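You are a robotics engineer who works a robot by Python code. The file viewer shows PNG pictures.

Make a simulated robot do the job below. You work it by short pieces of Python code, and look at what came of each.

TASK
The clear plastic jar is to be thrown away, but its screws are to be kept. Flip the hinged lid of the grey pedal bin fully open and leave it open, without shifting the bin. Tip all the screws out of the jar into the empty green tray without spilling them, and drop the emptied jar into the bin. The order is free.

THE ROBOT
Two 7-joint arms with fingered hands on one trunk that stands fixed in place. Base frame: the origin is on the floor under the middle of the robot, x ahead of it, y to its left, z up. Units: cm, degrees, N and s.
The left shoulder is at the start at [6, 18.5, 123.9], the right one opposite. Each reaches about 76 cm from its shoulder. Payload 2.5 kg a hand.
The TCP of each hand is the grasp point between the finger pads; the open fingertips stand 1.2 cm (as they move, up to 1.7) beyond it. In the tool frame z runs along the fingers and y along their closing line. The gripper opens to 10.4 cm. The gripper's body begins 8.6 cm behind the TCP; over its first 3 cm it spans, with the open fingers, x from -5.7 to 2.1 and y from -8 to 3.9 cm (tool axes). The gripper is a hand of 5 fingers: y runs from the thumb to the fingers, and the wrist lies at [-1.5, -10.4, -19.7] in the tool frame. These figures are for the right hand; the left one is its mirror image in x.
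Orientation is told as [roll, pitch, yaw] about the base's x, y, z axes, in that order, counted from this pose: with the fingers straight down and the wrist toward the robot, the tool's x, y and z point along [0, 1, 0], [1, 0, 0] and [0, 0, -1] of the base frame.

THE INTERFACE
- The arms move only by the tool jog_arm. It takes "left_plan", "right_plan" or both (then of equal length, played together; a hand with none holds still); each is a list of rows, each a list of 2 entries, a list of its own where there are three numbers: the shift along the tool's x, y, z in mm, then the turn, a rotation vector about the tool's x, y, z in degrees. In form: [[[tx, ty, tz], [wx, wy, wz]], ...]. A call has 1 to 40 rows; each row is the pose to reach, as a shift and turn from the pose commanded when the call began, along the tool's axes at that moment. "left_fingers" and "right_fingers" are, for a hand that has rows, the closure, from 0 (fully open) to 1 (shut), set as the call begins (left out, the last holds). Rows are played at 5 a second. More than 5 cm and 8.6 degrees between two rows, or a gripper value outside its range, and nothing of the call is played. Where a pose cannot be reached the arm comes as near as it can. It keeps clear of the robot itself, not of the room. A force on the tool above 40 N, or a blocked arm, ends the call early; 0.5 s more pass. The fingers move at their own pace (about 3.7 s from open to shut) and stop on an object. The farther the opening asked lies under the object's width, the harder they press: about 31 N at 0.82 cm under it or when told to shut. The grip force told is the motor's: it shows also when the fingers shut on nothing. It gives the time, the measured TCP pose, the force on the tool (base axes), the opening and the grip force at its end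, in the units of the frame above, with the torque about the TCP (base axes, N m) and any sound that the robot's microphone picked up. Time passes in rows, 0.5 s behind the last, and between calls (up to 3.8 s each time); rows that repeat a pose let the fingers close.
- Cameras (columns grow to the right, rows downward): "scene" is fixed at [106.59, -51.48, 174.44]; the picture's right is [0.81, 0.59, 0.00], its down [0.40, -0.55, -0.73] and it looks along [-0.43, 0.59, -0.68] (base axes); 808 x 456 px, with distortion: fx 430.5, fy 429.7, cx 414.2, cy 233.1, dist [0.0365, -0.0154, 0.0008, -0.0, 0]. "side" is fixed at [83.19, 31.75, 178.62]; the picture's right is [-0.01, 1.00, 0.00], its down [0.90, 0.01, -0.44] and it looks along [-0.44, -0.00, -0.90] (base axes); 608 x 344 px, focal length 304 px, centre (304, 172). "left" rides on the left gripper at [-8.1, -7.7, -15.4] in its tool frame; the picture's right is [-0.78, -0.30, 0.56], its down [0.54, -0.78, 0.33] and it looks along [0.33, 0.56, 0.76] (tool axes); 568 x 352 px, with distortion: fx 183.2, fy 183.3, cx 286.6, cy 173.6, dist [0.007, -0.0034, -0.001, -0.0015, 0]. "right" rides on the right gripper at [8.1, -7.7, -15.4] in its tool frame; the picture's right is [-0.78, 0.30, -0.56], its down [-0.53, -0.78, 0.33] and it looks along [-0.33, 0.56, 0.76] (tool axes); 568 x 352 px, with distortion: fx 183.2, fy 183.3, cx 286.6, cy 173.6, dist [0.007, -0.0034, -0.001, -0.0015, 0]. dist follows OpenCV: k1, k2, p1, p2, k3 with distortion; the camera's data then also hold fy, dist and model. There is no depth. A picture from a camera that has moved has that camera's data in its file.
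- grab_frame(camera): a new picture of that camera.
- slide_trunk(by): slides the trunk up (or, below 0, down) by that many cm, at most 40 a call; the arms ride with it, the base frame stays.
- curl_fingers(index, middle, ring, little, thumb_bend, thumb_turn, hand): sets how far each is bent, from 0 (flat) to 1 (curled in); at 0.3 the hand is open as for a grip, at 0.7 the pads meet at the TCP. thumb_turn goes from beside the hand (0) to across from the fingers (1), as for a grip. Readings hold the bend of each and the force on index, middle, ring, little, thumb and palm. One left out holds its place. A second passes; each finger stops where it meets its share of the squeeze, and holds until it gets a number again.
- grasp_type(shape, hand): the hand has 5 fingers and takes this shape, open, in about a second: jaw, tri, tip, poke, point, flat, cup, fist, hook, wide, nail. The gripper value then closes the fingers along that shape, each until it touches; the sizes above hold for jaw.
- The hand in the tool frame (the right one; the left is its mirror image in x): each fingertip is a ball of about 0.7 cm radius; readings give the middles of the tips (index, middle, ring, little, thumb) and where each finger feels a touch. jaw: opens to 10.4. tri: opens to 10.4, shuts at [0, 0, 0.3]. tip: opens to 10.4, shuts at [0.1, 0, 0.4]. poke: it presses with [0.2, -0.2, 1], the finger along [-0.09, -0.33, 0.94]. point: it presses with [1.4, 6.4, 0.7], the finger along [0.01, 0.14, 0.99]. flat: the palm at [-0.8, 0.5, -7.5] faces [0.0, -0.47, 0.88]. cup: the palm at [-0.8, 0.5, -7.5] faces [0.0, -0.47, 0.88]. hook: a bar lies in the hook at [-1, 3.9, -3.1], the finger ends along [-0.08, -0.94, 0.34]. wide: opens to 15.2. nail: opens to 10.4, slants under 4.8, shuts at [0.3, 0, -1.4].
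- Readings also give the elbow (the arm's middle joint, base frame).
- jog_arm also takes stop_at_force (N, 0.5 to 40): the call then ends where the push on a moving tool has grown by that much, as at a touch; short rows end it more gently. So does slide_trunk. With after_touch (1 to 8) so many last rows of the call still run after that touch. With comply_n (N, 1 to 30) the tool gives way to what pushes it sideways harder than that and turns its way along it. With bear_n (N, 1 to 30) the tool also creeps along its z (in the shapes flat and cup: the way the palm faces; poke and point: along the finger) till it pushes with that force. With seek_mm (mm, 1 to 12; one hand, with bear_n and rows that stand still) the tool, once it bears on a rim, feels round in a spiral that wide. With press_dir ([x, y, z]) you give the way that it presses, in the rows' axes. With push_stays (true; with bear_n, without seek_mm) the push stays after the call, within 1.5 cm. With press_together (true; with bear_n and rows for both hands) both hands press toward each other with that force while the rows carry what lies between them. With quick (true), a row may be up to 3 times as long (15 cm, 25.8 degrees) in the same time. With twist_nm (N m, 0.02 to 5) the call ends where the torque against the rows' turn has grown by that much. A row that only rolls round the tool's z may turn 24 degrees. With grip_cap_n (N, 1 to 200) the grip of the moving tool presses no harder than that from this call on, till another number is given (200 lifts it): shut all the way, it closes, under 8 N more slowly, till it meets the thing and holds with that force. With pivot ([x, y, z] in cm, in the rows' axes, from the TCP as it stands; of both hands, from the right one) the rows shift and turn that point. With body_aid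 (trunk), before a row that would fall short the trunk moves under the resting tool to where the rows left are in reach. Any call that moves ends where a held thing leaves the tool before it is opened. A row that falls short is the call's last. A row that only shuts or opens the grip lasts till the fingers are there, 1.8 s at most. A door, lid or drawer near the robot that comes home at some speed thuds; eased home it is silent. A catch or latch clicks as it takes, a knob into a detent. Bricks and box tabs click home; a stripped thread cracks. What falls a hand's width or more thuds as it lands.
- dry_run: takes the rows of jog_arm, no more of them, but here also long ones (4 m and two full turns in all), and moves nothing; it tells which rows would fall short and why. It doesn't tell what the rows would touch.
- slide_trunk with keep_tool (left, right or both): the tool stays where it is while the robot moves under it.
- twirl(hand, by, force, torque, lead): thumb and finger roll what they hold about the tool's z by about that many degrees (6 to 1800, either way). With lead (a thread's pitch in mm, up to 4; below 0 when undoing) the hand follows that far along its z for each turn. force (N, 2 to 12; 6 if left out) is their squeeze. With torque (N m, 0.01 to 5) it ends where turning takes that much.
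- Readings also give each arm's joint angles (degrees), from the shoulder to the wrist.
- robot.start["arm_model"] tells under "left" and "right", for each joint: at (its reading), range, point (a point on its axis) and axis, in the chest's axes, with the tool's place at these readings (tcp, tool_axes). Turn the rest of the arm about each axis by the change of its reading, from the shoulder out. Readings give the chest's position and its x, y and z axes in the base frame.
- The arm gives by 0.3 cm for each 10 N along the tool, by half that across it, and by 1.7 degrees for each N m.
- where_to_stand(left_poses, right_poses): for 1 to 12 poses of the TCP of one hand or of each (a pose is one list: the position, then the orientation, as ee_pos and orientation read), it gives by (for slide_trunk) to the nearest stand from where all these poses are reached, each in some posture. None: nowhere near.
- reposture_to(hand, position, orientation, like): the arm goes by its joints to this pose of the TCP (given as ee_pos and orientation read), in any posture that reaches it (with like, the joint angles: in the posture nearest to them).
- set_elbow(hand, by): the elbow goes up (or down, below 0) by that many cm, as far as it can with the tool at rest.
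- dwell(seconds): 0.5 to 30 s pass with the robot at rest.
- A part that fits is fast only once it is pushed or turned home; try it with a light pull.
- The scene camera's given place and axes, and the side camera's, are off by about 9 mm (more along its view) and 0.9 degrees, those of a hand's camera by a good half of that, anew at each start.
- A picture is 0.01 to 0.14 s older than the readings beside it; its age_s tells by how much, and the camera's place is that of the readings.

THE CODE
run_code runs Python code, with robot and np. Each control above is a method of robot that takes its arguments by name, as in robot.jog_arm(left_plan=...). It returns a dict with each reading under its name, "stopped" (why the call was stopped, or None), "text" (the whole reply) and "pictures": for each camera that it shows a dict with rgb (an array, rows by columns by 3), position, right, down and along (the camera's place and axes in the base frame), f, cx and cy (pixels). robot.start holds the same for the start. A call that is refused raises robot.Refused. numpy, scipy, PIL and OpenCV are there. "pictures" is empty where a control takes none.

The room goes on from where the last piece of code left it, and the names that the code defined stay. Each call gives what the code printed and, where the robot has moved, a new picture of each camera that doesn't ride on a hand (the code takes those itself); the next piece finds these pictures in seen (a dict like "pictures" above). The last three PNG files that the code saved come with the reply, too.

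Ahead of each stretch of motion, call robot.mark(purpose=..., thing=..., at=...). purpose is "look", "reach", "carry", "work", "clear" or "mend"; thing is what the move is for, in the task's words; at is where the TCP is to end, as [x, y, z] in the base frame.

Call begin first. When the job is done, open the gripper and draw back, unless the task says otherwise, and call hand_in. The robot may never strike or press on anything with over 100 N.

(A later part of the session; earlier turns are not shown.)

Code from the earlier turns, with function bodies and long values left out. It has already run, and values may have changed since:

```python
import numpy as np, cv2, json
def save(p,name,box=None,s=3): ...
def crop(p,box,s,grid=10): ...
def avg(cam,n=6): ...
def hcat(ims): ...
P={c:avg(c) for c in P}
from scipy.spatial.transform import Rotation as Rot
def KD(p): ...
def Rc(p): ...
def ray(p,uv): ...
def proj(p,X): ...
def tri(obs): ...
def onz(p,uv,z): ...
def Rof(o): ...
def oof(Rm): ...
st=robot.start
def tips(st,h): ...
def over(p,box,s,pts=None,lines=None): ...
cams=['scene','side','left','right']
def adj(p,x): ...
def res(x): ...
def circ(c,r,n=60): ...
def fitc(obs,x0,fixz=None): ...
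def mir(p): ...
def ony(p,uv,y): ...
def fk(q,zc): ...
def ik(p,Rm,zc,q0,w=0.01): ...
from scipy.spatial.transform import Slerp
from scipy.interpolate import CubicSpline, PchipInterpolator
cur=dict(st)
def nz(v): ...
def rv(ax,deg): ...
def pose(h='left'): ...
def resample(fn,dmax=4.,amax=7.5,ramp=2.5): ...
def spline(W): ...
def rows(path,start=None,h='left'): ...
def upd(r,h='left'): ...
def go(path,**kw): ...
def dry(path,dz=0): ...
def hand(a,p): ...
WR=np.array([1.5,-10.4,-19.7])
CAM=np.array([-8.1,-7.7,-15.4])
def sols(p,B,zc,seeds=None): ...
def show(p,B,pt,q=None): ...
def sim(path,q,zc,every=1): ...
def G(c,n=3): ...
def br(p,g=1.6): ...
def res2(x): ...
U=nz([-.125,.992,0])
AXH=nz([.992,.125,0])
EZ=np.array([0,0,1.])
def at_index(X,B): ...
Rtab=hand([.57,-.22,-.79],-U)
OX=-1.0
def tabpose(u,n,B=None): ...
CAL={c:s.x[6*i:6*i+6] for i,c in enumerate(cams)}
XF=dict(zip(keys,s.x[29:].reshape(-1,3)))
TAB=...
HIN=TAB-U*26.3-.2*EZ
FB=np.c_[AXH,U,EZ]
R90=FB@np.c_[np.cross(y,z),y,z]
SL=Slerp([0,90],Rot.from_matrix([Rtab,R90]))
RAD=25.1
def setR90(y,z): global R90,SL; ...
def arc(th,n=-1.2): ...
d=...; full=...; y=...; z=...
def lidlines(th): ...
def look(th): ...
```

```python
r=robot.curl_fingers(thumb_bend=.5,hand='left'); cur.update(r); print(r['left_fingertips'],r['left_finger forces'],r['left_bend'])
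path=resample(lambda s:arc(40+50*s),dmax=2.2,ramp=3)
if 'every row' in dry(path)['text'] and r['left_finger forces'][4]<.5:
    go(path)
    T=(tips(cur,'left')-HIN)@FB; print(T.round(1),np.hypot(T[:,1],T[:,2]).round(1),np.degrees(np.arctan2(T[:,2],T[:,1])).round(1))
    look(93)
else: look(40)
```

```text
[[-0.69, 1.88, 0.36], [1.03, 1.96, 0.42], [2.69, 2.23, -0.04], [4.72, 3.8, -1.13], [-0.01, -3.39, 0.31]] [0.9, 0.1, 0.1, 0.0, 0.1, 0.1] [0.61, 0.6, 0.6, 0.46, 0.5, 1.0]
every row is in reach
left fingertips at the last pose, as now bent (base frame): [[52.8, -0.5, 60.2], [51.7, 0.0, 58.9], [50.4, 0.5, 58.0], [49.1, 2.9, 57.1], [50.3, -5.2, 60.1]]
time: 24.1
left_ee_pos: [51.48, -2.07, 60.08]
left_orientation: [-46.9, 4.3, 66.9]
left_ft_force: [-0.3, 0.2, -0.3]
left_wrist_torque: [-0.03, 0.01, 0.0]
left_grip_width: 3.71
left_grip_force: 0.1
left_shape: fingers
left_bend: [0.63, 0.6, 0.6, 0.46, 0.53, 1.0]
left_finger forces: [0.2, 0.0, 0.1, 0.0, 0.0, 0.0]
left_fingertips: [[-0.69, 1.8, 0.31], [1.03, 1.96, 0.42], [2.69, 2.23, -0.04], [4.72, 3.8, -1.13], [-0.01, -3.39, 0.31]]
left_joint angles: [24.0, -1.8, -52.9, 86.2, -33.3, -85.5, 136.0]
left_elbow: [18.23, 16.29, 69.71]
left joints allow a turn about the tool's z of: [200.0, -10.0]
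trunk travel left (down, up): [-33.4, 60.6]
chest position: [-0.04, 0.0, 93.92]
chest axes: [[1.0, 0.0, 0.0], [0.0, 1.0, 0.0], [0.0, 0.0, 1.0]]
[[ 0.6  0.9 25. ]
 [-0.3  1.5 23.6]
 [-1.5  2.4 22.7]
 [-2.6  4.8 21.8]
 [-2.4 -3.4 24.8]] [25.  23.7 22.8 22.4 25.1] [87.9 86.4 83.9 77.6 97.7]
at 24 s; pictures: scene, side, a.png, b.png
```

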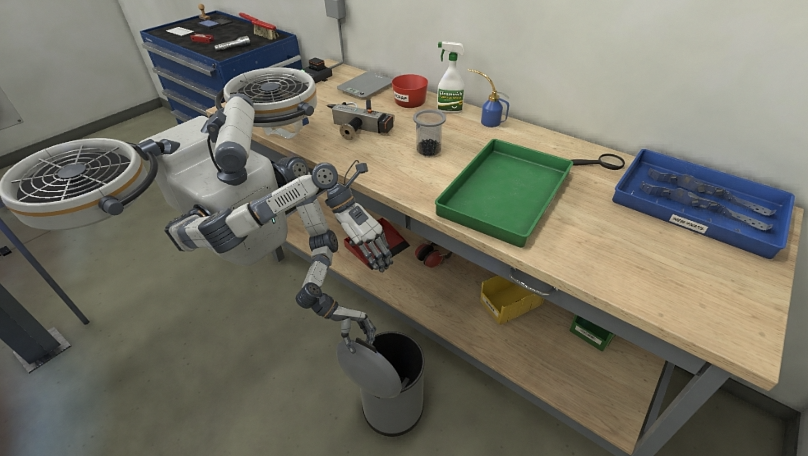

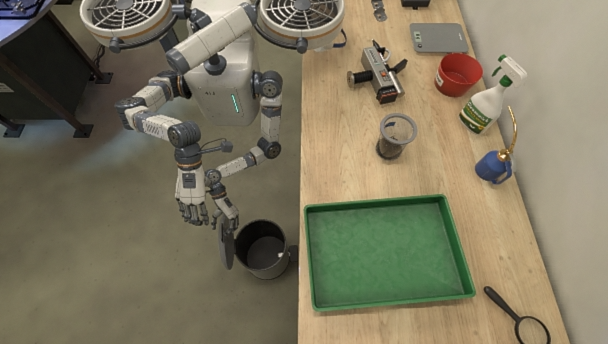

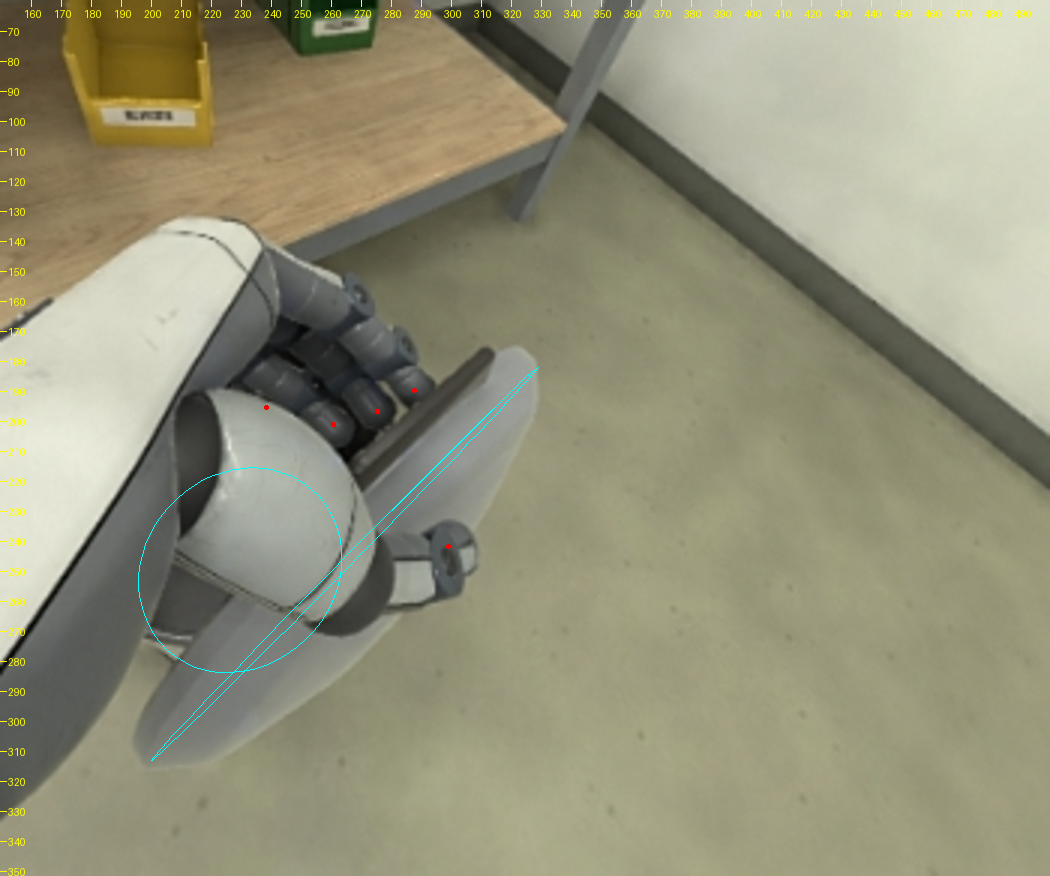

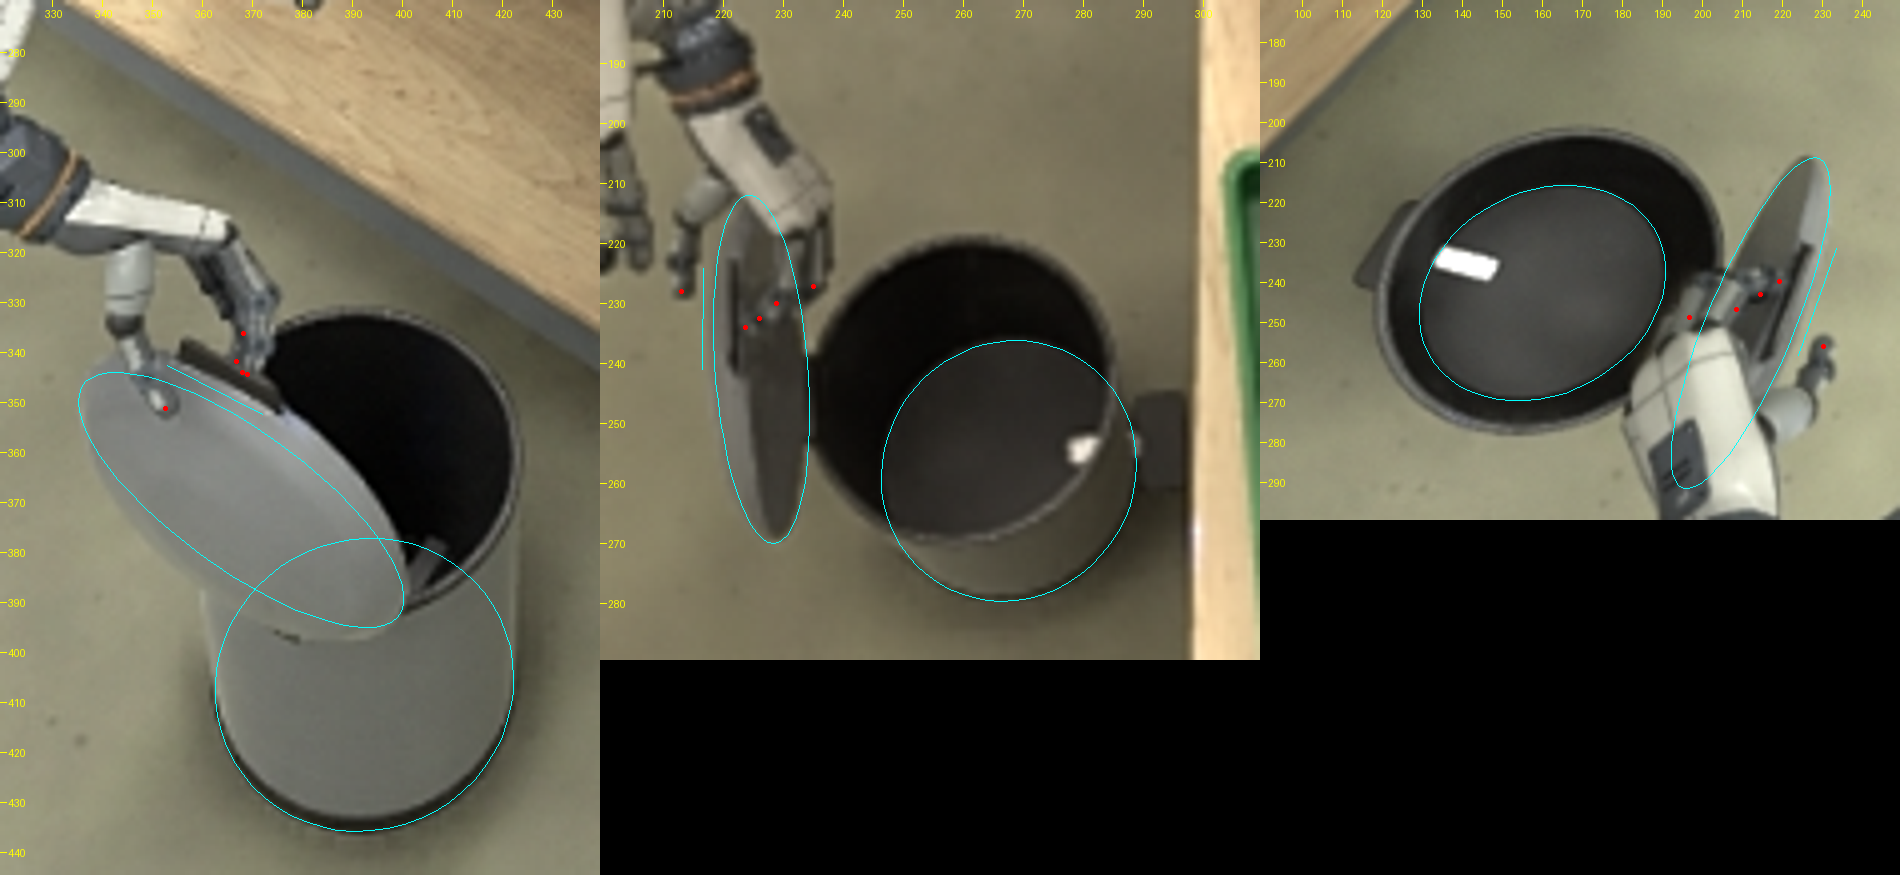

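```python
def arc2(th):
    p,B=arc(th); return p-.5*min(1,(th-90)/10)*EZ,B
path=resample(lambda s:arc2(90+10*s),dmax=.9,ramp=1.5)
if 'every row' in dry(path)['text']:
    go(path)
    T=(tips(cur,'left')-HIN)@FB; print(T.round(1),np.hypot(T[:,1],T[:,2]).round(1),np.degrees(np.arctan2(T[:,2],T[:,1])).round(1))
    look(105)
    dry([arc2(t) for t in range(102,122,2)])
```

```text
every row is in reach
left fingertips at the last pose, as now bent (base frame): [[53.2, -4.7, 59.6], [52.2, -4.2, 58.2], [50.9, -3.6, 57.3], [49.5, -1.3, 56.5], [50.7, -9.3, 59.6]]
time: 25.8
left_ee_pos: [51.91, -5.77, 59.7]
left_orientation: [-46.9, 4.4, 67.5]
left_ft_force: [-1.5, 5.2, 5.0]
left_wrist_torque: [0.07, -0.07, 0.07]
left_grip_width: 4.0
left_grip_force: 3.5
left_shape: fingers
left_bend: [0.6, 0.6, 0.6, 0.46, 0.53, 1.0]
left_finger forces: [6.9, 0.1, 0.0, 0.0, 0.0, 0.0]
left_fingertips: [[-0.69, 2.05, 0.42], [1.03, 1.96, 0.42], [2.69, 2.23, -0.04], [4.72, 3.8, -1.13], [-0.01, -3.39, 0.31]]
left_touch: [[-0.52, 1.88, 0.79], -, -, -, -]
left_joint angles: [33.3, -5.4, -63.5, 75.7, -26.0, -88.7, 146.3]
left_elbow: [21.3, 14.24, 72.13]
left joints allow a turn about the tool's z of: [200.0, -10.0]
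trunk travel left (down, up): [-33.4, 60.6]
chest position: [-0.07, 0.02, 93.92]
chest axes: [[1.0, 0.0, 0.0005], [0.0, 1.0, -0.0003], [-0.0005, 0.0003, 1.0]]
[[ 0.7 -2.6 24.5]
 [-0.4 -2.2 23.2]
 [-1.6 -1.3 22.3]
 [-2.7  1.1 21.5]
 [-2.4 -7.1 24.5]] [24.6 23.3 22.4 21.5 25.5] [ 96.2  95.5  93.4  87.1 106.2]
left hand would fall short: row 8, 9, 10 (row 8: the arm would meet the robot's body; short by 0.9 cm and 0.0 degrees; the last pose is in reach with the trunk moved by -10.0 cm; with body_aid the robot looks for a place from which the rows are in reach)
left fingertips at the last pose, as now bent (base frame): [[54.4, -13.1, 56.8], [53.2, -12.8, 55.5], [51.9, -12.3, 54.6], [50.5, -9.9, 53.7], [51.7, -18.0, 56.8]]
at 26 s; pictures: scene, side, a.png, b.png
```

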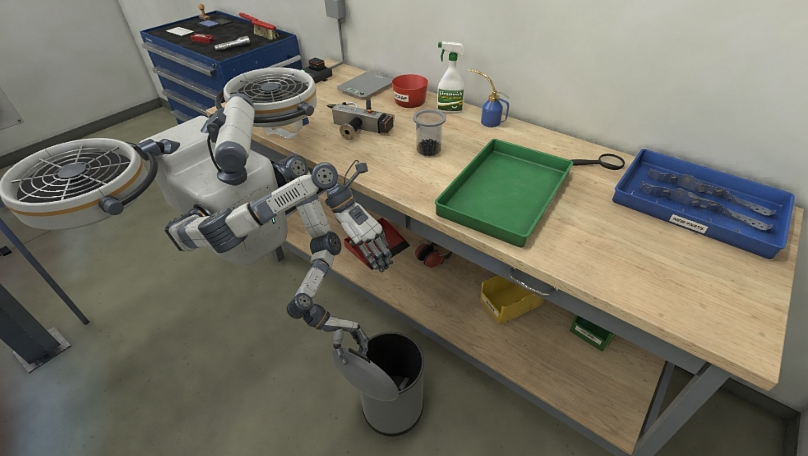

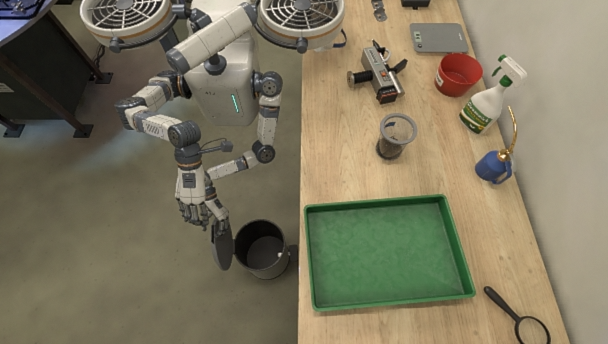

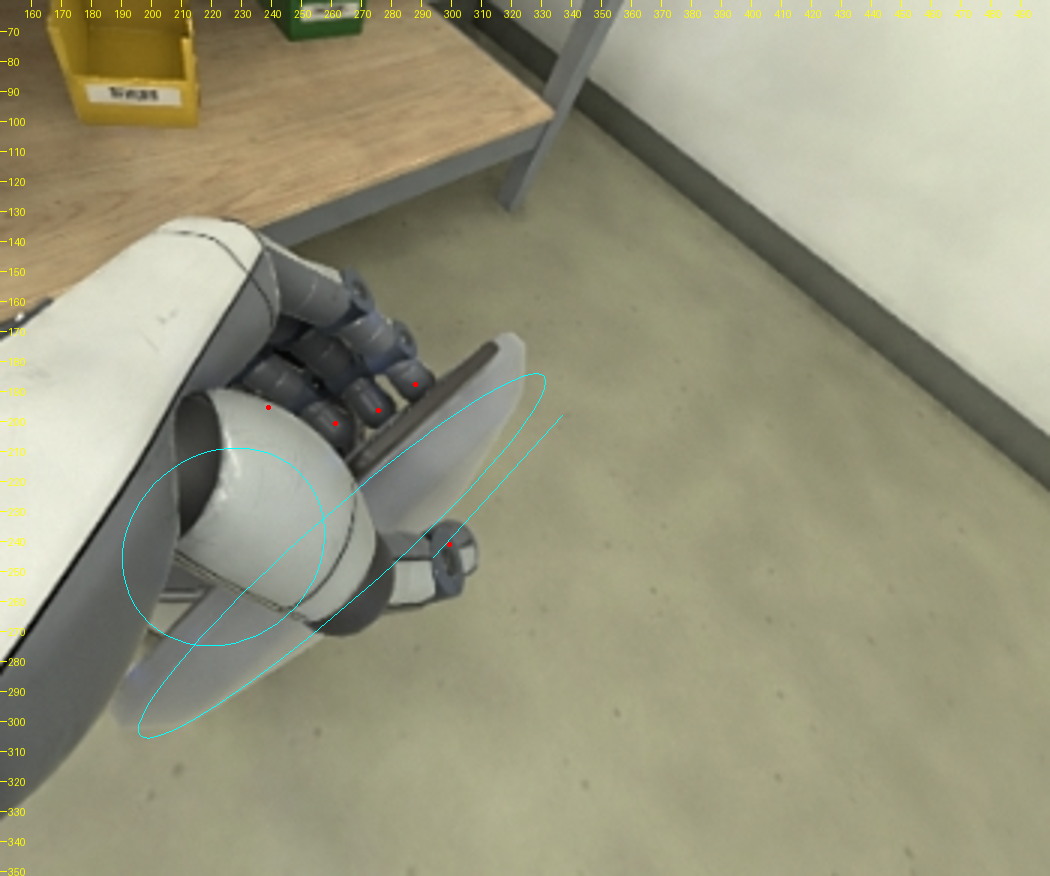

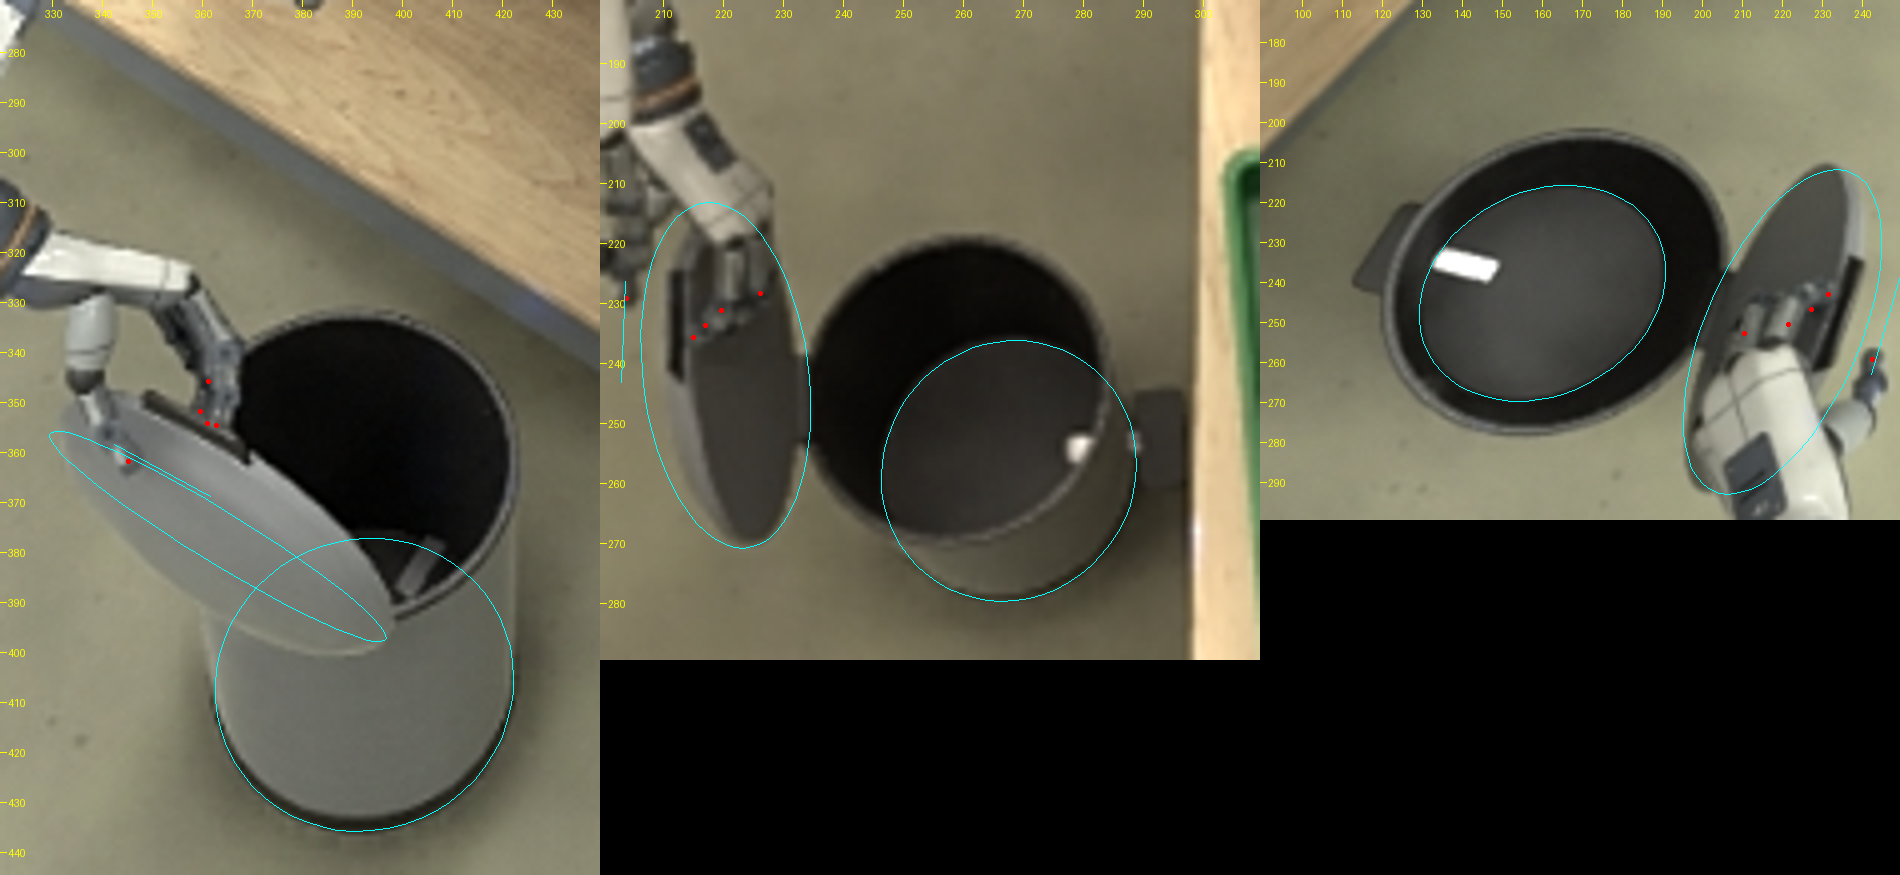

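```python
p0,B=arc2(100)
robot.mark(purpose='clear',thing='lid of the grey pedal bin',at=(p0+1.8*U+6*EZ-3*AXH).round(1).tolist())
offs=[(.4,.15,0),(.8,.25,0),(1.15,.3,0),(1.45,.4,0),(1.7,.7,0),(1.8,1.6,-.3),(1.8,3,-1),(1.8,4.8,-2.2),(1.8,6,-3)]
path=[(p0+a*U+b*EZ+c*AXH,B) for a,b,c in offs]
r=robot.jog_arm(left_plan=rows(path,(p0,B)),left_fingers=0.0); upd(r)
look(96)
```

```text
time: 28.0
left_ee_pos: [48.53, -4.77, 65.65]
left_orientation: [-46.6, 4.8, 66.8]
left_ft_force: [0.3, -0.7, 0.1]
left_wrist_torque: [0.01, 0.01, 0.03]
left_grip_width: 9.65
left_grip_force: 0.1
left_shape: jaw
left_bend: [0.31, 0.3, 0.3, 0.31, 0.34, 0.97]
left_finger forces: [0.0, 0.0, 0.0, 0.0, 0.0, 0.1]
left_fingertips: [[-0.57, 5.71, 0.26], [1.07, 5.86, 0.38], [2.75, 5.91, 0.02], [4.33, 5.72, -1.95], [0.04, -5.87, 0.27]]
left_joint angles: [34.1, -1.1, -64.3, 94.8, -23.5, -102.8, 140.1]
left_elbow: [21.83, 16.25, 71.96]
left joints allow a turn about the tool's z of: [360.0, -20.0]
trunk travel left (down, up): [-33.4, 60.6]
chest position: [-0.04, 0.0, 93.9]
chest axes: [[1.0, 0.0, 0.0], [0.0, 1.0, 0.0], [0.0, 0.0, 1.0]]
at 35 s; pictures: scene, side, a.png, b.png
```

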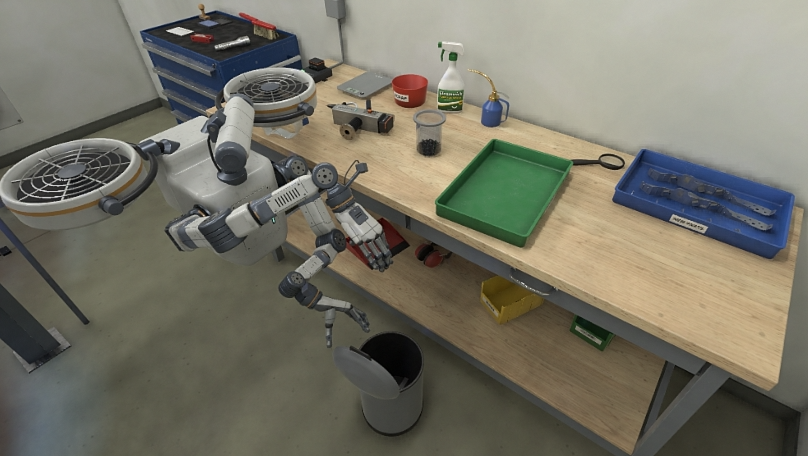

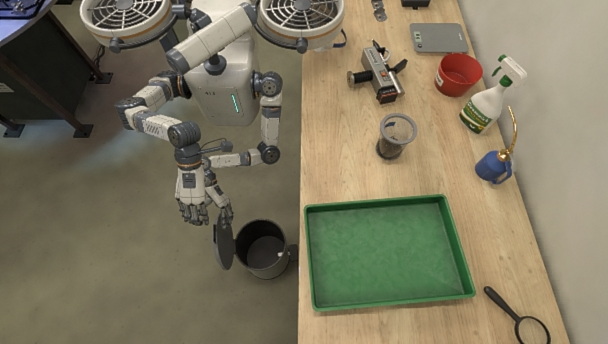

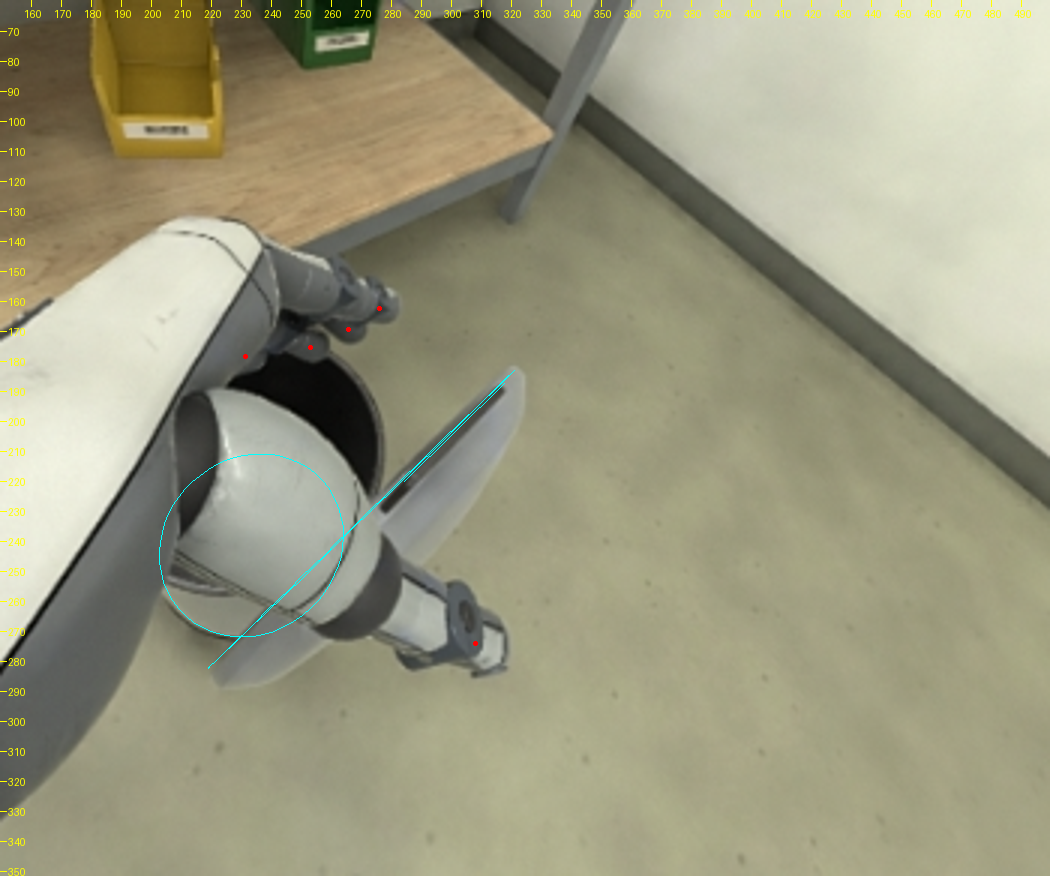

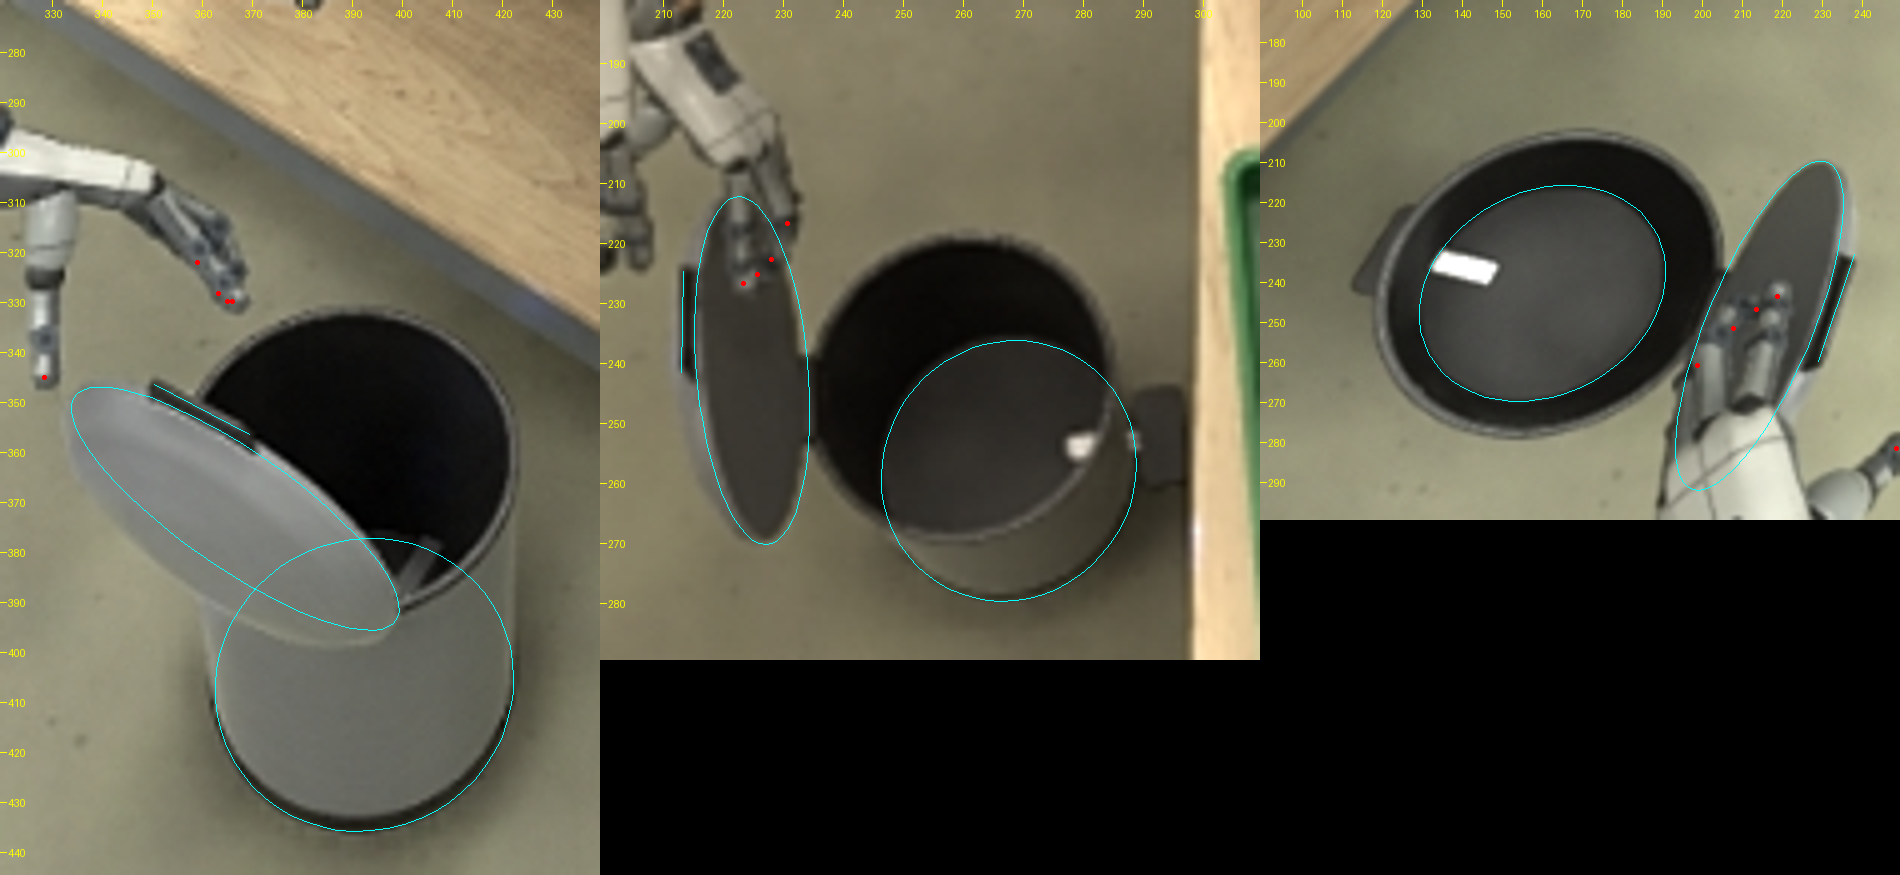

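```python
S,D_,L=[adj(P[c],CAL[c]) for c in cams[:3]]
print('jar rim',fitc([(S,[(412.7,118),(445.2,117),(429,109.2),(429,126)]),(D_,[(379.4,126),(416.5,130),(395.5,112.6),(400,144)]),(L,[(293,226),(312.3,255),(305,233.5)])],[31.3,59.3,102.7,5]))
print('jar bottom',fitc([(S,[(416.3,148),(440.7,148),(429,155.6)]),(D_,[(375.5,146),(389,159.5),(380,156)]),(L,[(327.6,251),(322,238.5),(323,264)])],[31.3,59.3,90.1,4]))
JAR=np.array([31.15,59.6,98.2]); JT=np.array([0,-.3,-1.0])
def side(h,pitch):
    h=np.radians(h);y=np.array([-np.sin(h),np.cos(h),0]);z=rv(y,pitch)@np.array([np.cos(h),np.sin(h),0]);return np.c_[np.cross(y,z),y,z]
Rg=side(30,8); pg=JAR-Rg@JT
TIP=np.array(st['left_fingertips'])
ZC=129.
p0,A=pose(); p0=p0+[0,0,ZC-93.9]
ppg=pg-8.5*Rg[:,2]+.5*EZ
sl=Slerp([0,1],Rot.from_matrix([A,Rg]))
W=[(p0,A),([47,20,104],sl(.35).as_matrix()),([33,43,106],sl(.8).as_matrix()),(ppg+[-.5,-3,1.8],Rg),(ppg,Rg),(pg,Rg)]
path=resample(spline(W)); print(len(path))
q=sim(path,np.array(cur['left_joint angles']),ZC,2); d=dry(path,93.9-ZC)
def pourpose(th,lip,h=5,dh=-35,JT=JT,top=4.9):
    dv=np.array([np.cos(np.radians(dh)),np.sin(np.radians(dh)),0]);M=rv(np.cross(EZ,dv),th)
    B=M@side(h,8); c=np.array(lip)-M@(top*EZ+5.45*dv); return c-B@JT,B
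for h,dh in[(5,-35),(10,-20),(-5,-45)]:
    print(h,dh)
    pp=[(pg+[0,0,8],Rg)]+[pourpose(t,[62,56,np.interp(t,[0,60,90,115,150],[110,102,96,93,93])],h,dh) for t in range(0,151,15)]
    sim(pp,q,ZC,2); dry(path[1::2]+pp,93.9-ZC)
```

```text
jar rim (array([ 31.09,  59.53, 102.85,   5.54]), array([ 0.1,  0. , -0.2, -0.7, -0.6,  0.5, -0.5, -0.3, -0.4,  0.2,  1. ]))
jar bottom (array([31.2 , 59.62, 90.65,  4.3 ]), array([-0.1, -0.3, -0.6, -0.5,  0.5,  0.1,  0.3,  0.1,  0.2]))
22
[ 49.  -3. 101.] el [ 22.  17. 107.] wr [ 31.  -6. 114.] cam [ 41.  -7. 118.] little [47.  4. 99.] thumb [ 46.  -9. 101.] [  33.    1.  -64.   98.  -24. -104.  140.]
[ 48.   4. 102.] el [ 20.  22. 106.] wr [ 30.  -1. 114.] cam [ 40.  -1. 118.] little [ 46.  10. 100.] thumb [ 47.  -2. 102.] [  31.   12.  -62.  108.  -26. -106.  141.]
[ 48.  11. 103.] el [ 18.  27. 107.] wr [ 29.   5. 114.] cam [ 39.   6. 119.] little [ 45.  18. 101.] thumb [ 47.   6. 103.] [  27.   23.  -58.  117.  -28. -106.  144.]
[ 47.  19. 104.] el [ 16.  33. 108.] wr [ 29.  10. 113.] cam [ 38.  12. 119.] little [ 44.  25. 101.] thumb [ 47.  13. 104.] [  22.   35.  -53.  123.  -28. -104.  149.]
[ 45.  27. 105.] el [ 12.  37. 110.] wr [ 27.  15. 112.] cam [ 35.  18. 119.] little [ 41.  32. 102.] thumb [ 45.  21. 105.] [  15.   46.  -48.  127.  -29. -103.  158.]
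[ 41.  33. 105.] el [  8.  41. 114.] wr [ 24.  20. 111.] cam [ 31.  23. 119.] little [ 37.  38. 102.] thumb [ 42.  27. 105.] [   4.   58.  -43.  132.  -30. -104.  171.]
[ 36.  39. 106.] el [ -0.  40. 114.] wr [ 20.  24. 110.] cam [ 26.  28. 118.] little [ 31.  44. 103.] thumb [ 38.  33. 106.] [-29.  53. -12. 135. -40. -93. 172.]
[ 31.  45. 106.] el [ -8.  34. 112.] wr [ 17.  28. 109.] cam [ 22.  33. 117.] little [ 26.  50. 102.] thumb [ 33.  40. 106.] [-46.  34.  11. 133. -49. -74. 172.]
[ 25.  50. 103.] el [-12.  23. 109.] wr [ 13.  32. 105.] cam [ 17.  37. 114.] little [20. 54. 99.] thumb [ 28.  45. 103.] [-45.   8.  28. 125. -59. -46. 172.]
[ 25.  56. 100.] el [ -6.  20. 105.] wr [ 13.  38. 101.] cam [ 16.  43. 110.] little [20. 60. 96.] thumb [ 28.  51. 100.] [-29.   0.  44. 107. -64. -26. 172.]
[30. 60. 98.] el [ -0.  23. 103.] wr [18. 41. 99.] cam [ 22.  46. 108.] little [25. 64. 94.] thumb [33. 55. 98.] [-17.   8.  43.  93. -67. -25. 171.]
[32. 60. 98.] el [  1.  24. 103.] wr [20. 41. 99.] cam [ 23.  47. 108.] little [27. 64. 94.] thumb [35. 55. 98.] [-14.   9.  42.  91. -67. -26. 171.]
every row is in reach
left fingertips at the last pose, as now bent (base frame): [[29.1, 65.4, 63.2], [28.9, 65.6, 61.5], [28.3, 65.3, 59.9], [26.6, 64.0, 58.7], [34.8, 55.3, 62.7]]
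5 -35
[ 32.  60. 106.] el [ -2.  28. 105.] wr [ 20.  41. 107.] cam [ 23.  47. 116.] little [ 27.  64. 102.] thumb [ 35.  55. 106.] [-22.  18.  39. 108. -42. -41. 154.]
[ 58.  60. 104.] el [ 17.  35. 110.] wr [ 39.  48. 108.] cam [ 46.  50. 116.] little [ 54.  66. 102.] thumb [ 58.  54. 103.] [ 25.  37.   9.  53. -37. -19. 137.]
[ 57.  61. 104.] el [ 16.  37. 113.] wr [ 41.  47. 111.] cam [ 51.  47. 115.] little [ 53.  67. 105.] thumb [ 56.  55. 101.] [ 27.  45.  -6.  58. -25. -34. 111.]
[ 57.  60. 102.] el [ 20.  36. 114.] wr [ 45.  44. 111.] cam [ 56.  43. 111.] little [ 55.  66. 107.] thumb [56. 56. 99.] [ 38.  42. -19.  50. -30. -44.  90.]
[ 59.  59. 100.] el [ 28.  30. 118.] wr [ 50.  40. 108.] cam [ 60.  40. 103.] little [ 59.  62. 107.] thumb [56. 56. 97.] [ 60.  27. -36.  11. -48. -42.  86.]
  ERR 0.4380138705997629
[ 59.  57. 101.] el [ 29.  28. 118.] wr [ 51.  37. 108.] cam [ 59.  38. 101.] little [ 60.  60. 107.] thumb [55. 55. 97.] [ 61.  23. -39.   9. -51. -46.  76.]
  ERR 2.4988387318502574
[ 59.  56. 102.] el [ 29.  27. 118.] wr [ 51.  35. 107.] cam [59. 37. 99.] little [ 62.  57. 108.] thumb [54. 54. 99.] [ 61.  21. -41.   9. -52. -49.  63.]
  ERR 4.411945293796539
[ 59.  54. 102.] el [ 29.  26. 117.] wr [ 52.  33. 106.] cam [57. 36. 97.] little [ 63.  55. 108.] thumb [ 54.  53. 100.] [ 60.  19. -43.   9. -54. -51.  52.]
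  ERR 6.454669979712998
left hand would fall short: row 20, 21, 22, 23 (row 20: the arm is stretched; short by 0.4 cm and 2.0 degrees; no clear posture reaches the last pose from here; with body_aid the robot looks for a place from which the rows are in reach)
left fingertips at the last pose, as now bent (base frame): [[69.0, 57.9, 65.7], [68.5, 58.3, 67.3], [68.0, 58.2, 69.0], [67.6, 56.6, 70.7], [58.4, 54.2, 62.5]]
10 -20
[ 32.  60. 106.] el [ -2.  28. 105.] wr [ 20.  41. 107.] cam [ 23.  47. 116.] little [ 27.  64. 102.] thumb [ 35.  55. 106.] [-22.  18.  39. 108. -42. -41. 154.]
[ 57.  59. 104.] el [ 16.  34. 109.] wr [ 40.  45. 109.] cam [ 47.  48. 116.] little [ 53.  64. 102.] thumb [ 58.  53. 104.] [ 22.  34.  11.  62. -34. -30. 133.]
[ 56.  59. 104.] el [ 17.  36. 112.] wr [ 42.  44. 113.] cam [ 52.  46. 117.] little [ 51.  65. 104.] thumb [ 56.  54. 102.] [ 28.  40.  -1.  64. -20. -50. 103.]
[ 57.  59. 102.] el [ 23.  34. 115.] wr [ 48.  42. 114.] cam [ 59.  43. 113.] little [ 53.  64. 106.] thumb [56. 54. 99.] [ 46.  35. -15.  45. -26. -59.  82.]
[ 57.  58. 101.] el [ 29.  30. 120.] wr [ 52.  40. 113.] cam [ 62.  42. 109.] little [ 55.  63. 106.] thumb [55. 54. 98.] [ 65.  27. -25.  12. -37. -53.  82.]
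  ERR 0.4629415257438493
[ 56.  57. 101.] el [ 30.  28. 120.] wr [ 53.  38. 112.] cam [ 62.  40. 107.] little [ 55.  61. 107.] thumb [54. 52. 98.] [ 66.  23. -28.   9. -40. -57.  73.]
  ERR 3.4139063869766066
[ 56.  56. 101.] el [ 30.  27. 120.] wr [ 53.  36. 111.] cam [ 61.  38. 104.] little [ 56.  60. 108.] thumb [52. 52. 99.] [ 66.  21. -30.   9. -42. -61.  63.]
  ERR 6.500093675332826
[ 55.  55. 103.] el [ 30.  26. 120.] wr [ 54.  34. 111.] cam [ 60.  36. 102.] little [ 57.  58. 109.] thumb [ 51.  51. 100.] [ 65.  19. -33.   9. -44. -64.  53.]
  ERR 9.374850619210097
[ 55.  54. 103.] el [ 30.  25. 119.] wr [ 54.  32. 110.] cam [ 58.  35. 100.] little [ 58.  56. 109.] thumb [ 50.  51. 102.] [ 64.  17. -35.   9. -47. -66.  42.]
  ERR 12.203386256592221
left hand would fall short: row 20, 21, 22, 23 (row 20: the arm is stretched; short by 1.8 cm and 17.0 degrees; no clear posture reaches the last pose from here; with body_aid the robot looks for a place from which the rows are in reach)
left fingertips at the last pose, as now bent (base frame): [[67.6, 60.3, 65.2], [67.0, 60.7, 66.8], [66.6, 60.5, 68.5], [67.0, 59.0, 70.4], [59.3, 52.5, 62.9]]
-5 -45
[ 32.  60. 106.] el [ -2.  28. 105.] wr [ 20.  41. 107.] cam [ 23.  47. 116.] little [ 27.  64. 102.] thumb [ 35.  55. 106.] [-22.  18.  39. 108. -42. -41. 154.]
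[ 58.  61. 104.] el [ 17.  38. 113.] wr [ 38.  52. 108.] cam [ 46.  52. 116.] little [ 56.  67. 102.] thumb [ 58.  55. 103.] [ 29.  45.  -2.  42. -41.  -3. 152.]
[ 58.  62. 104.] el [ 16.  40. 117.] wr [ 39.  51. 111.] cam [ 49.  49. 115.] little [ 55.  68. 105.] thumb [ 56.  56. 101.] [ 34.  57. -31.  50. -19. -21. 128.]
[ 58.  61. 102.] el [ 19.  39. 117.] wr [ 43.  47. 111.] cam [ 54.  44. 111.] little [ 57.  67. 107.] thumb [56. 57. 99.] [ 44.  53. -44.  48. -17. -33. 102.]
[ 60.  59. 100.] el [ 25.  34. 117.] wr [ 48.  42. 108.] cam [ 57.  41. 103.] little [ 60.  63. 107.] thumb [56. 57. 96.] [ 55.  38. -55.  28. -29. -39.  85.]
[ 61.  58. 100.] el [ 28.  29. 118.] wr [ 50.  39. 107.] cam [ 58.  39. 100.] little [ 62.  60. 107.] thumb [56. 56. 97.] [ 61.  27. -62.   9. -36. -38.  82.]
  ERR 0.8686245537068761
[ 61.  56. 101.] el [ 29.  28. 117.] wr [ 50.  37. 106.] cam [58. 37. 98.] little [ 64.  57. 108.] thumb [56. 55. 98.] [ 61.  24. -64.   9. -38. -42.  70.]
  ERR 2.3510093614605125
[ 61.  54. 101.] el [ 29.  27. 117.] wr [ 51.  35. 105.] cam [56. 37. 96.] little [ 65.  54. 108.] thumb [55. 54. 99.] [ 60.  22. -66.   9. -40. -46.  59.]
  ERR 4.084501128902582
left hand would fall short: row 21, 22, 23 (row 21: the arm is stretched; short by 0.9 cm and 7.0 degrees; the last pose is in reach with the trunk moved by -15.0 cm; with body_aid the robot looks for a place from which the rows are in reach)
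left fingertips at the last pose, as now bent (base frame): [[69.1, 56.6, 65.7], [68.7, 57.1, 67.3], [68.3, 57.1, 69.0], [67.6, 55.6, 70.7], [58.1, 54.9, 62.5]]
at 40 s; pictures: scene, side
```

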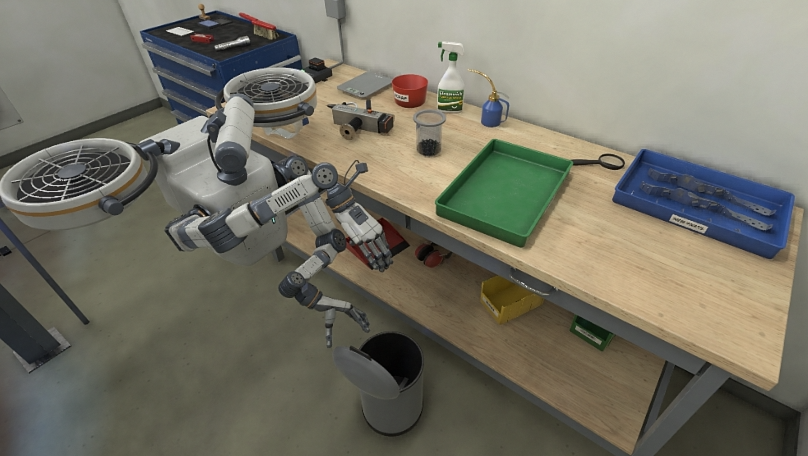

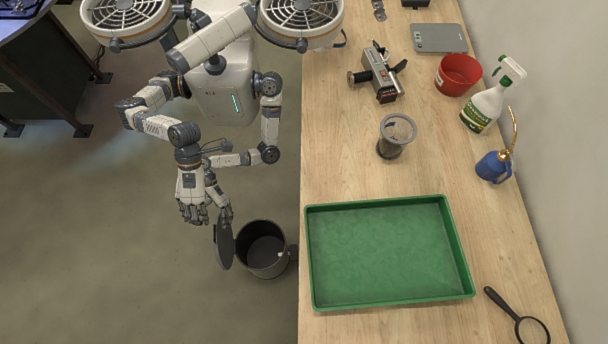

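```python
ZC=124.9
TC=np.mean([XF[k] for k in 'ABCD'],0); TX=nz(XF['B']-XF['A']+XF['C']-XF['D']);TX[2]=0;TY=np.cross(EZ,TX); print(TC,TX)
def hd(a): return np.array([np.cos(np.radians(a)),np.sin(np.radians(a)),0])
JAX=Rg.T@EZ; TOP=5.0
def frame(j,w):
    j=nz(j);w=nz(w-j*(j@w));return np.c_[j,w,np.cross(j,w)]
def pourpose(th,lip,dh=-62):
    dv=hd(dh);M=rv(np.cross(EZ,dv),th);j=M@EZ
    el=np.radians(np.interp(th,[0,90,140],[0,26,38])); w=-hd(36)*np.cos(el)+EZ*np.sin(el)
    B=frame(j,w)@frame(JAX,WR-JT).T
    c=np.array(lip)-M@(TOP*EZ+5.5*dv); return c-B@JT,B
def trayclear(X,r):
    a=np.abs((X-TC)@TX)-13.5;b=np.abs((X-TC)@TY)-20.5
    dw=np.abs(np.maximum(a,b))-.5
    return np.minimum(np.hypot(np.maximum(dw,0),np.maximum(X[:,2]-95.1,0)),X[:,2]-90.5)-r
def clear(p,B):
    Fm=frame(JAX,WR);t=np.linspace(0,6.28,24)
    J=np.vstack([JT+h*JAX+r*(np.outer(np.cos(t),Fm[:,1])+np.outer(np.sin(t),Fm[:,2])) for h,r in[(TOP,5.5),(TOP-.8,5.5),(2,4.4),(-1,4.4),(-4,4.4),(-6,4.4),(TOP-13.2,4.4)]])
    H=np.vstack([TIP,[[0,-6.1,-1.3],[0,-4.9,-4.5],[0,-4,-8],[1,6.5,-4.4]]])
    return dict(jar=trayclear(p+J@B.T,0).min().round(1),hand=trayclear(p+H@B.T,1.2).min().round(1),cam=trayclear((p+B@CAM)[None],2.8)[0].round(1),wr=trayclear((p+B@WR)[None],5)[0].round(1))
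LIP=np.array([64.,55.5])
lipz=PchipInterpolator([0,45,70,90,105,120,145],[110,103.5,99.2,95.6,93.6,92.8,92.8])
def pour(t): return pourpose(t,[*LIP,float(lipz(t))])
p0,A=pose(); p0=p0+[0,0,ZC-93.9]
def reachW(p0,A):
    sl=Slerp([0,1],Rot.from_matrix([A,Rg]))
    return [(p0,A),([47,20,102],sl(.35).as_matrix()),([35,42,104],sl(.75).as_matrix()),(ppg+[0.3,-3,1.8],Rg),(ppg,Rg)]
path=resample(spline(reachW(p0,A)+[(pg,Rg)]))
q=sim(path,np.array(cur['left_joint angles']),ZC,3)
ths=[0,20,45,70,90,105,120,130,140]
for t in ths: print(t,clear(*pour(t)))
pp=[(pg+[0,0,8],Rg)]+[pour(t) for t in ths]
sim(pp,q,ZC); d=dry(path[1::2]+pp,93.9-ZC)
```

```text
[65.2452694  53.28200655 94.92338528] [0.99575953 0.09198348 0.        ]
[49. -3. 97.] el [ 22.  17. 103.] wr [ 31.  -6. 110.] cam [ 41.  -7. 114.] little [47.  4. 95.] thumb [46. -9. 97.] [  34.    1.  -64.   98.  -24. -104.  140.]
[ 48.   7. 100.] el [ 20.  24. 103.] wr [ 30.   2. 111.] cam [ 39.   2. 116.] little [46. 14. 97.] thumb [ 47.   1. 100.] [  30.   16.  -60.  114.  -26. -108.  140.]
[ 47.  19. 102.] el [ 17.  32. 104.] wr [ 29.  10. 111.] cam [ 38.  12. 117.] little [44. 25. 99.] thumb [ 47.  13. 102.] [  24.   33.  -52.  125.  -27. -107.  145.]
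[ 44.  30. 103.] el [ 11.  39. 108.] wr [ 26.  18. 110.] cam [ 34.  21. 117.] little [ 40.  35. 100.] thumb [ 44.  24. 103.] [  12.   52.  -43.  133.  -27. -104.  159.]
[ 37.  39. 104.] el [  2.  42. 112.] wr [ 21.  24. 109.] cam [ 27.  28. 116.] little [ 33.  44. 101.] thumb [ 39.  33. 104.] [-25.  60. -12. 138. -33. -97. 172.]
[ 29.  48. 103.] el [-10.  33. 109.] wr [ 15.  30. 106.] cam [ 20.  35. 114.] little [ 24.  52. 100.] thumb [ 32.  42. 103.] [-51.  32.  20. 135. -46. -70. 172.]
[25. 57. 99.] el [-10.  25. 104.] wr [ 13.  38. 101.] cam [ 16.  43. 110.] little [20. 60. 95.] thumb [28. 52. 99.] [-40.  11.  38. 116. -53. -40. 172.]
[32. 60. 98.] el [ -3.  29. 102.] wr [20. 41. 99.] cam [ 23.  47. 108.] little [27. 64. 94.] thumb [35. 55. 98.] [-25.  21.  33. 100. -52. -41. 170.]
0 {'jar': np.float64(5.7), 'hand': np.float64(7.6), 'cam': np.float64(17.2), 'wr': np.float64(8.3)}
20 {'jar': np.float64(4.4), 'hand': np.float64(7.5), 'cam': np.float64(15.5), 'wr': np.float64(7.8)}
45 {'jar': np.float64(3.9), 'hand': np.float64(7.8), 'cam': np.float64(13.6), 'wr': np.float64(9.2)}
70 {'jar': np.float64(4.2), 'hand': np.float64(5.9), 'cam': np.float64(12.0), 'wr': np.float64(11.3)}
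90 {'jar': np.float64(5.0), 'hand': np.float64(5.0), 'cam': np.float64(9.7), 'wr': np.float64(11.6)}
105 {'jar': np.float64(3.1), 'hand': np.float64(4.8), 'cam': np.float64(7.3), 'wr': np.float64(10.7)}
120 {'jar': np.float64(2.3), 'hand': np.float64(5.2), 'cam': np.float64(5.3), 'wr': np.float64(9.5)}
130 {'jar': np.float64(2.3), 'hand': np.float64(5.7), 'cam': np.float64(4.1), 'wr': np.float64(8.2)}
140 {'jar': np.float64(2.3), 'hand': np.float64(6.1), 'cam': np.float64(2.7), 'wr': np.float64(6.4)}
[ 32.  60. 106.] el [ -4.  32. 104.] wr [ 20.  41. 107.] cam [ 23.  47. 116.] little [ 27.  64. 102.] thumb [ 35.  55. 106.] [-30.  28.  38. 114. -33. -52. 157.]
[ 62.  61. 105.] el [ 23.  33. 109.] wr [ 44.  48. 106.] cam [ 49.  51. 115.] little [ 59.  66. 101.] thumb [ 63.  55. 105.] [ 42.  32.  15.  37. -59. -12. 157.]
[ 61.  62. 105.] el [ 22.  34. 110.] wr [ 43.  49. 105.] cam [ 50.  50. 114.] little [ 58.  68. 103.] thumb [ 62.  56. 103.] [ 41.  35.  10.  35. -87. -11. 172.]
  ERR 0.770403076650271
[ 61.  62. 104.] el [ 20.  37. 111.] wr [ 41.  51. 106.] cam [ 50.  48. 112.] little [ 58.  69. 106.] thumb [ 60.  57. 100.] [ 40.  44.  -9.  35. -92.  -8. 172.]
  ERR 1.0794419672872908
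[ 62.  62. 102.] el [ 22.  38. 114.] wr [ 42.  53. 109.] cam [ 52.  47. 110.] little [ 61.  68. 106.] thumb [59. 58. 98.] [  49.   47.  -21.   28. -101.    2.  161.]
[ 63.  61. 100.] el [ 27.  34. 118.] wr [ 46.  50. 110.] cam [ 55.  45. 107.] little [ 64.  66. 106.] thumb [59. 59. 97.] [  67.   38.  -30.    6. -109.    4.  146.]
  ERR 0.7784589812727257
[ 63.  60. 100.] el [ 28.  33. 119.] wr [ 47.  48. 111.] cam [ 55.  44. 105.] little [ 65.  64. 105.] thumb [58. 59. 97.] [  70.   35.  -18.    2. -164.    6.  172.]
  ERR 2.0492311856948886
[ 63.  59. 100.] el [ 29.  32. 119.] wr [ 49.  47. 112.] cam [ 55.  43. 104.] little [ 67.  62. 106.] thumb [58. 59. 98.] [  72.   33.  -34.    2. -164.    9.  172.]
  ERR 5.249505246411068
[ 64.  59. 101.] el [ 29.  31. 120.] wr [ 50.  46. 113.] cam [ 55.  42. 104.] little [ 68.  61. 107.] thumb [58. 59. 99.] [  74.   32.  -44.    2. -164.   12.  172.]
  ERR 7.228198491773242
[ 65.  58. 102.] el [ 30.  30. 120.] wr [ 51.  44. 113.] cam [ 55.  41. 104.] little [ 69.  59. 108.] thumb [ 59.  59. 101.] [  75.   30.  -54.    2. -164.   13.  172.]
  ERR 9.023949311076349
left hand would fall short: row 14, 15, 16, 21 (row 14: joint 7 at its end (1 is at the shoulder); short by 0.6 cm and 7.0 degrees; the last pose is in reach with the trunk moved by -5.0 cm; with body_aid the robot looks for a place from which the rows are in reach)
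left fingertips at the last pose, as now bent (base frame): [[70.2, 56.1, 69.8], [69.9, 57.0, 71.2], [69.4, 57.4, 72.9], [68.5, 56.4, 74.9], [59.1, 55.5, 66.6]]
at 42 s; pictures: scene, side
```

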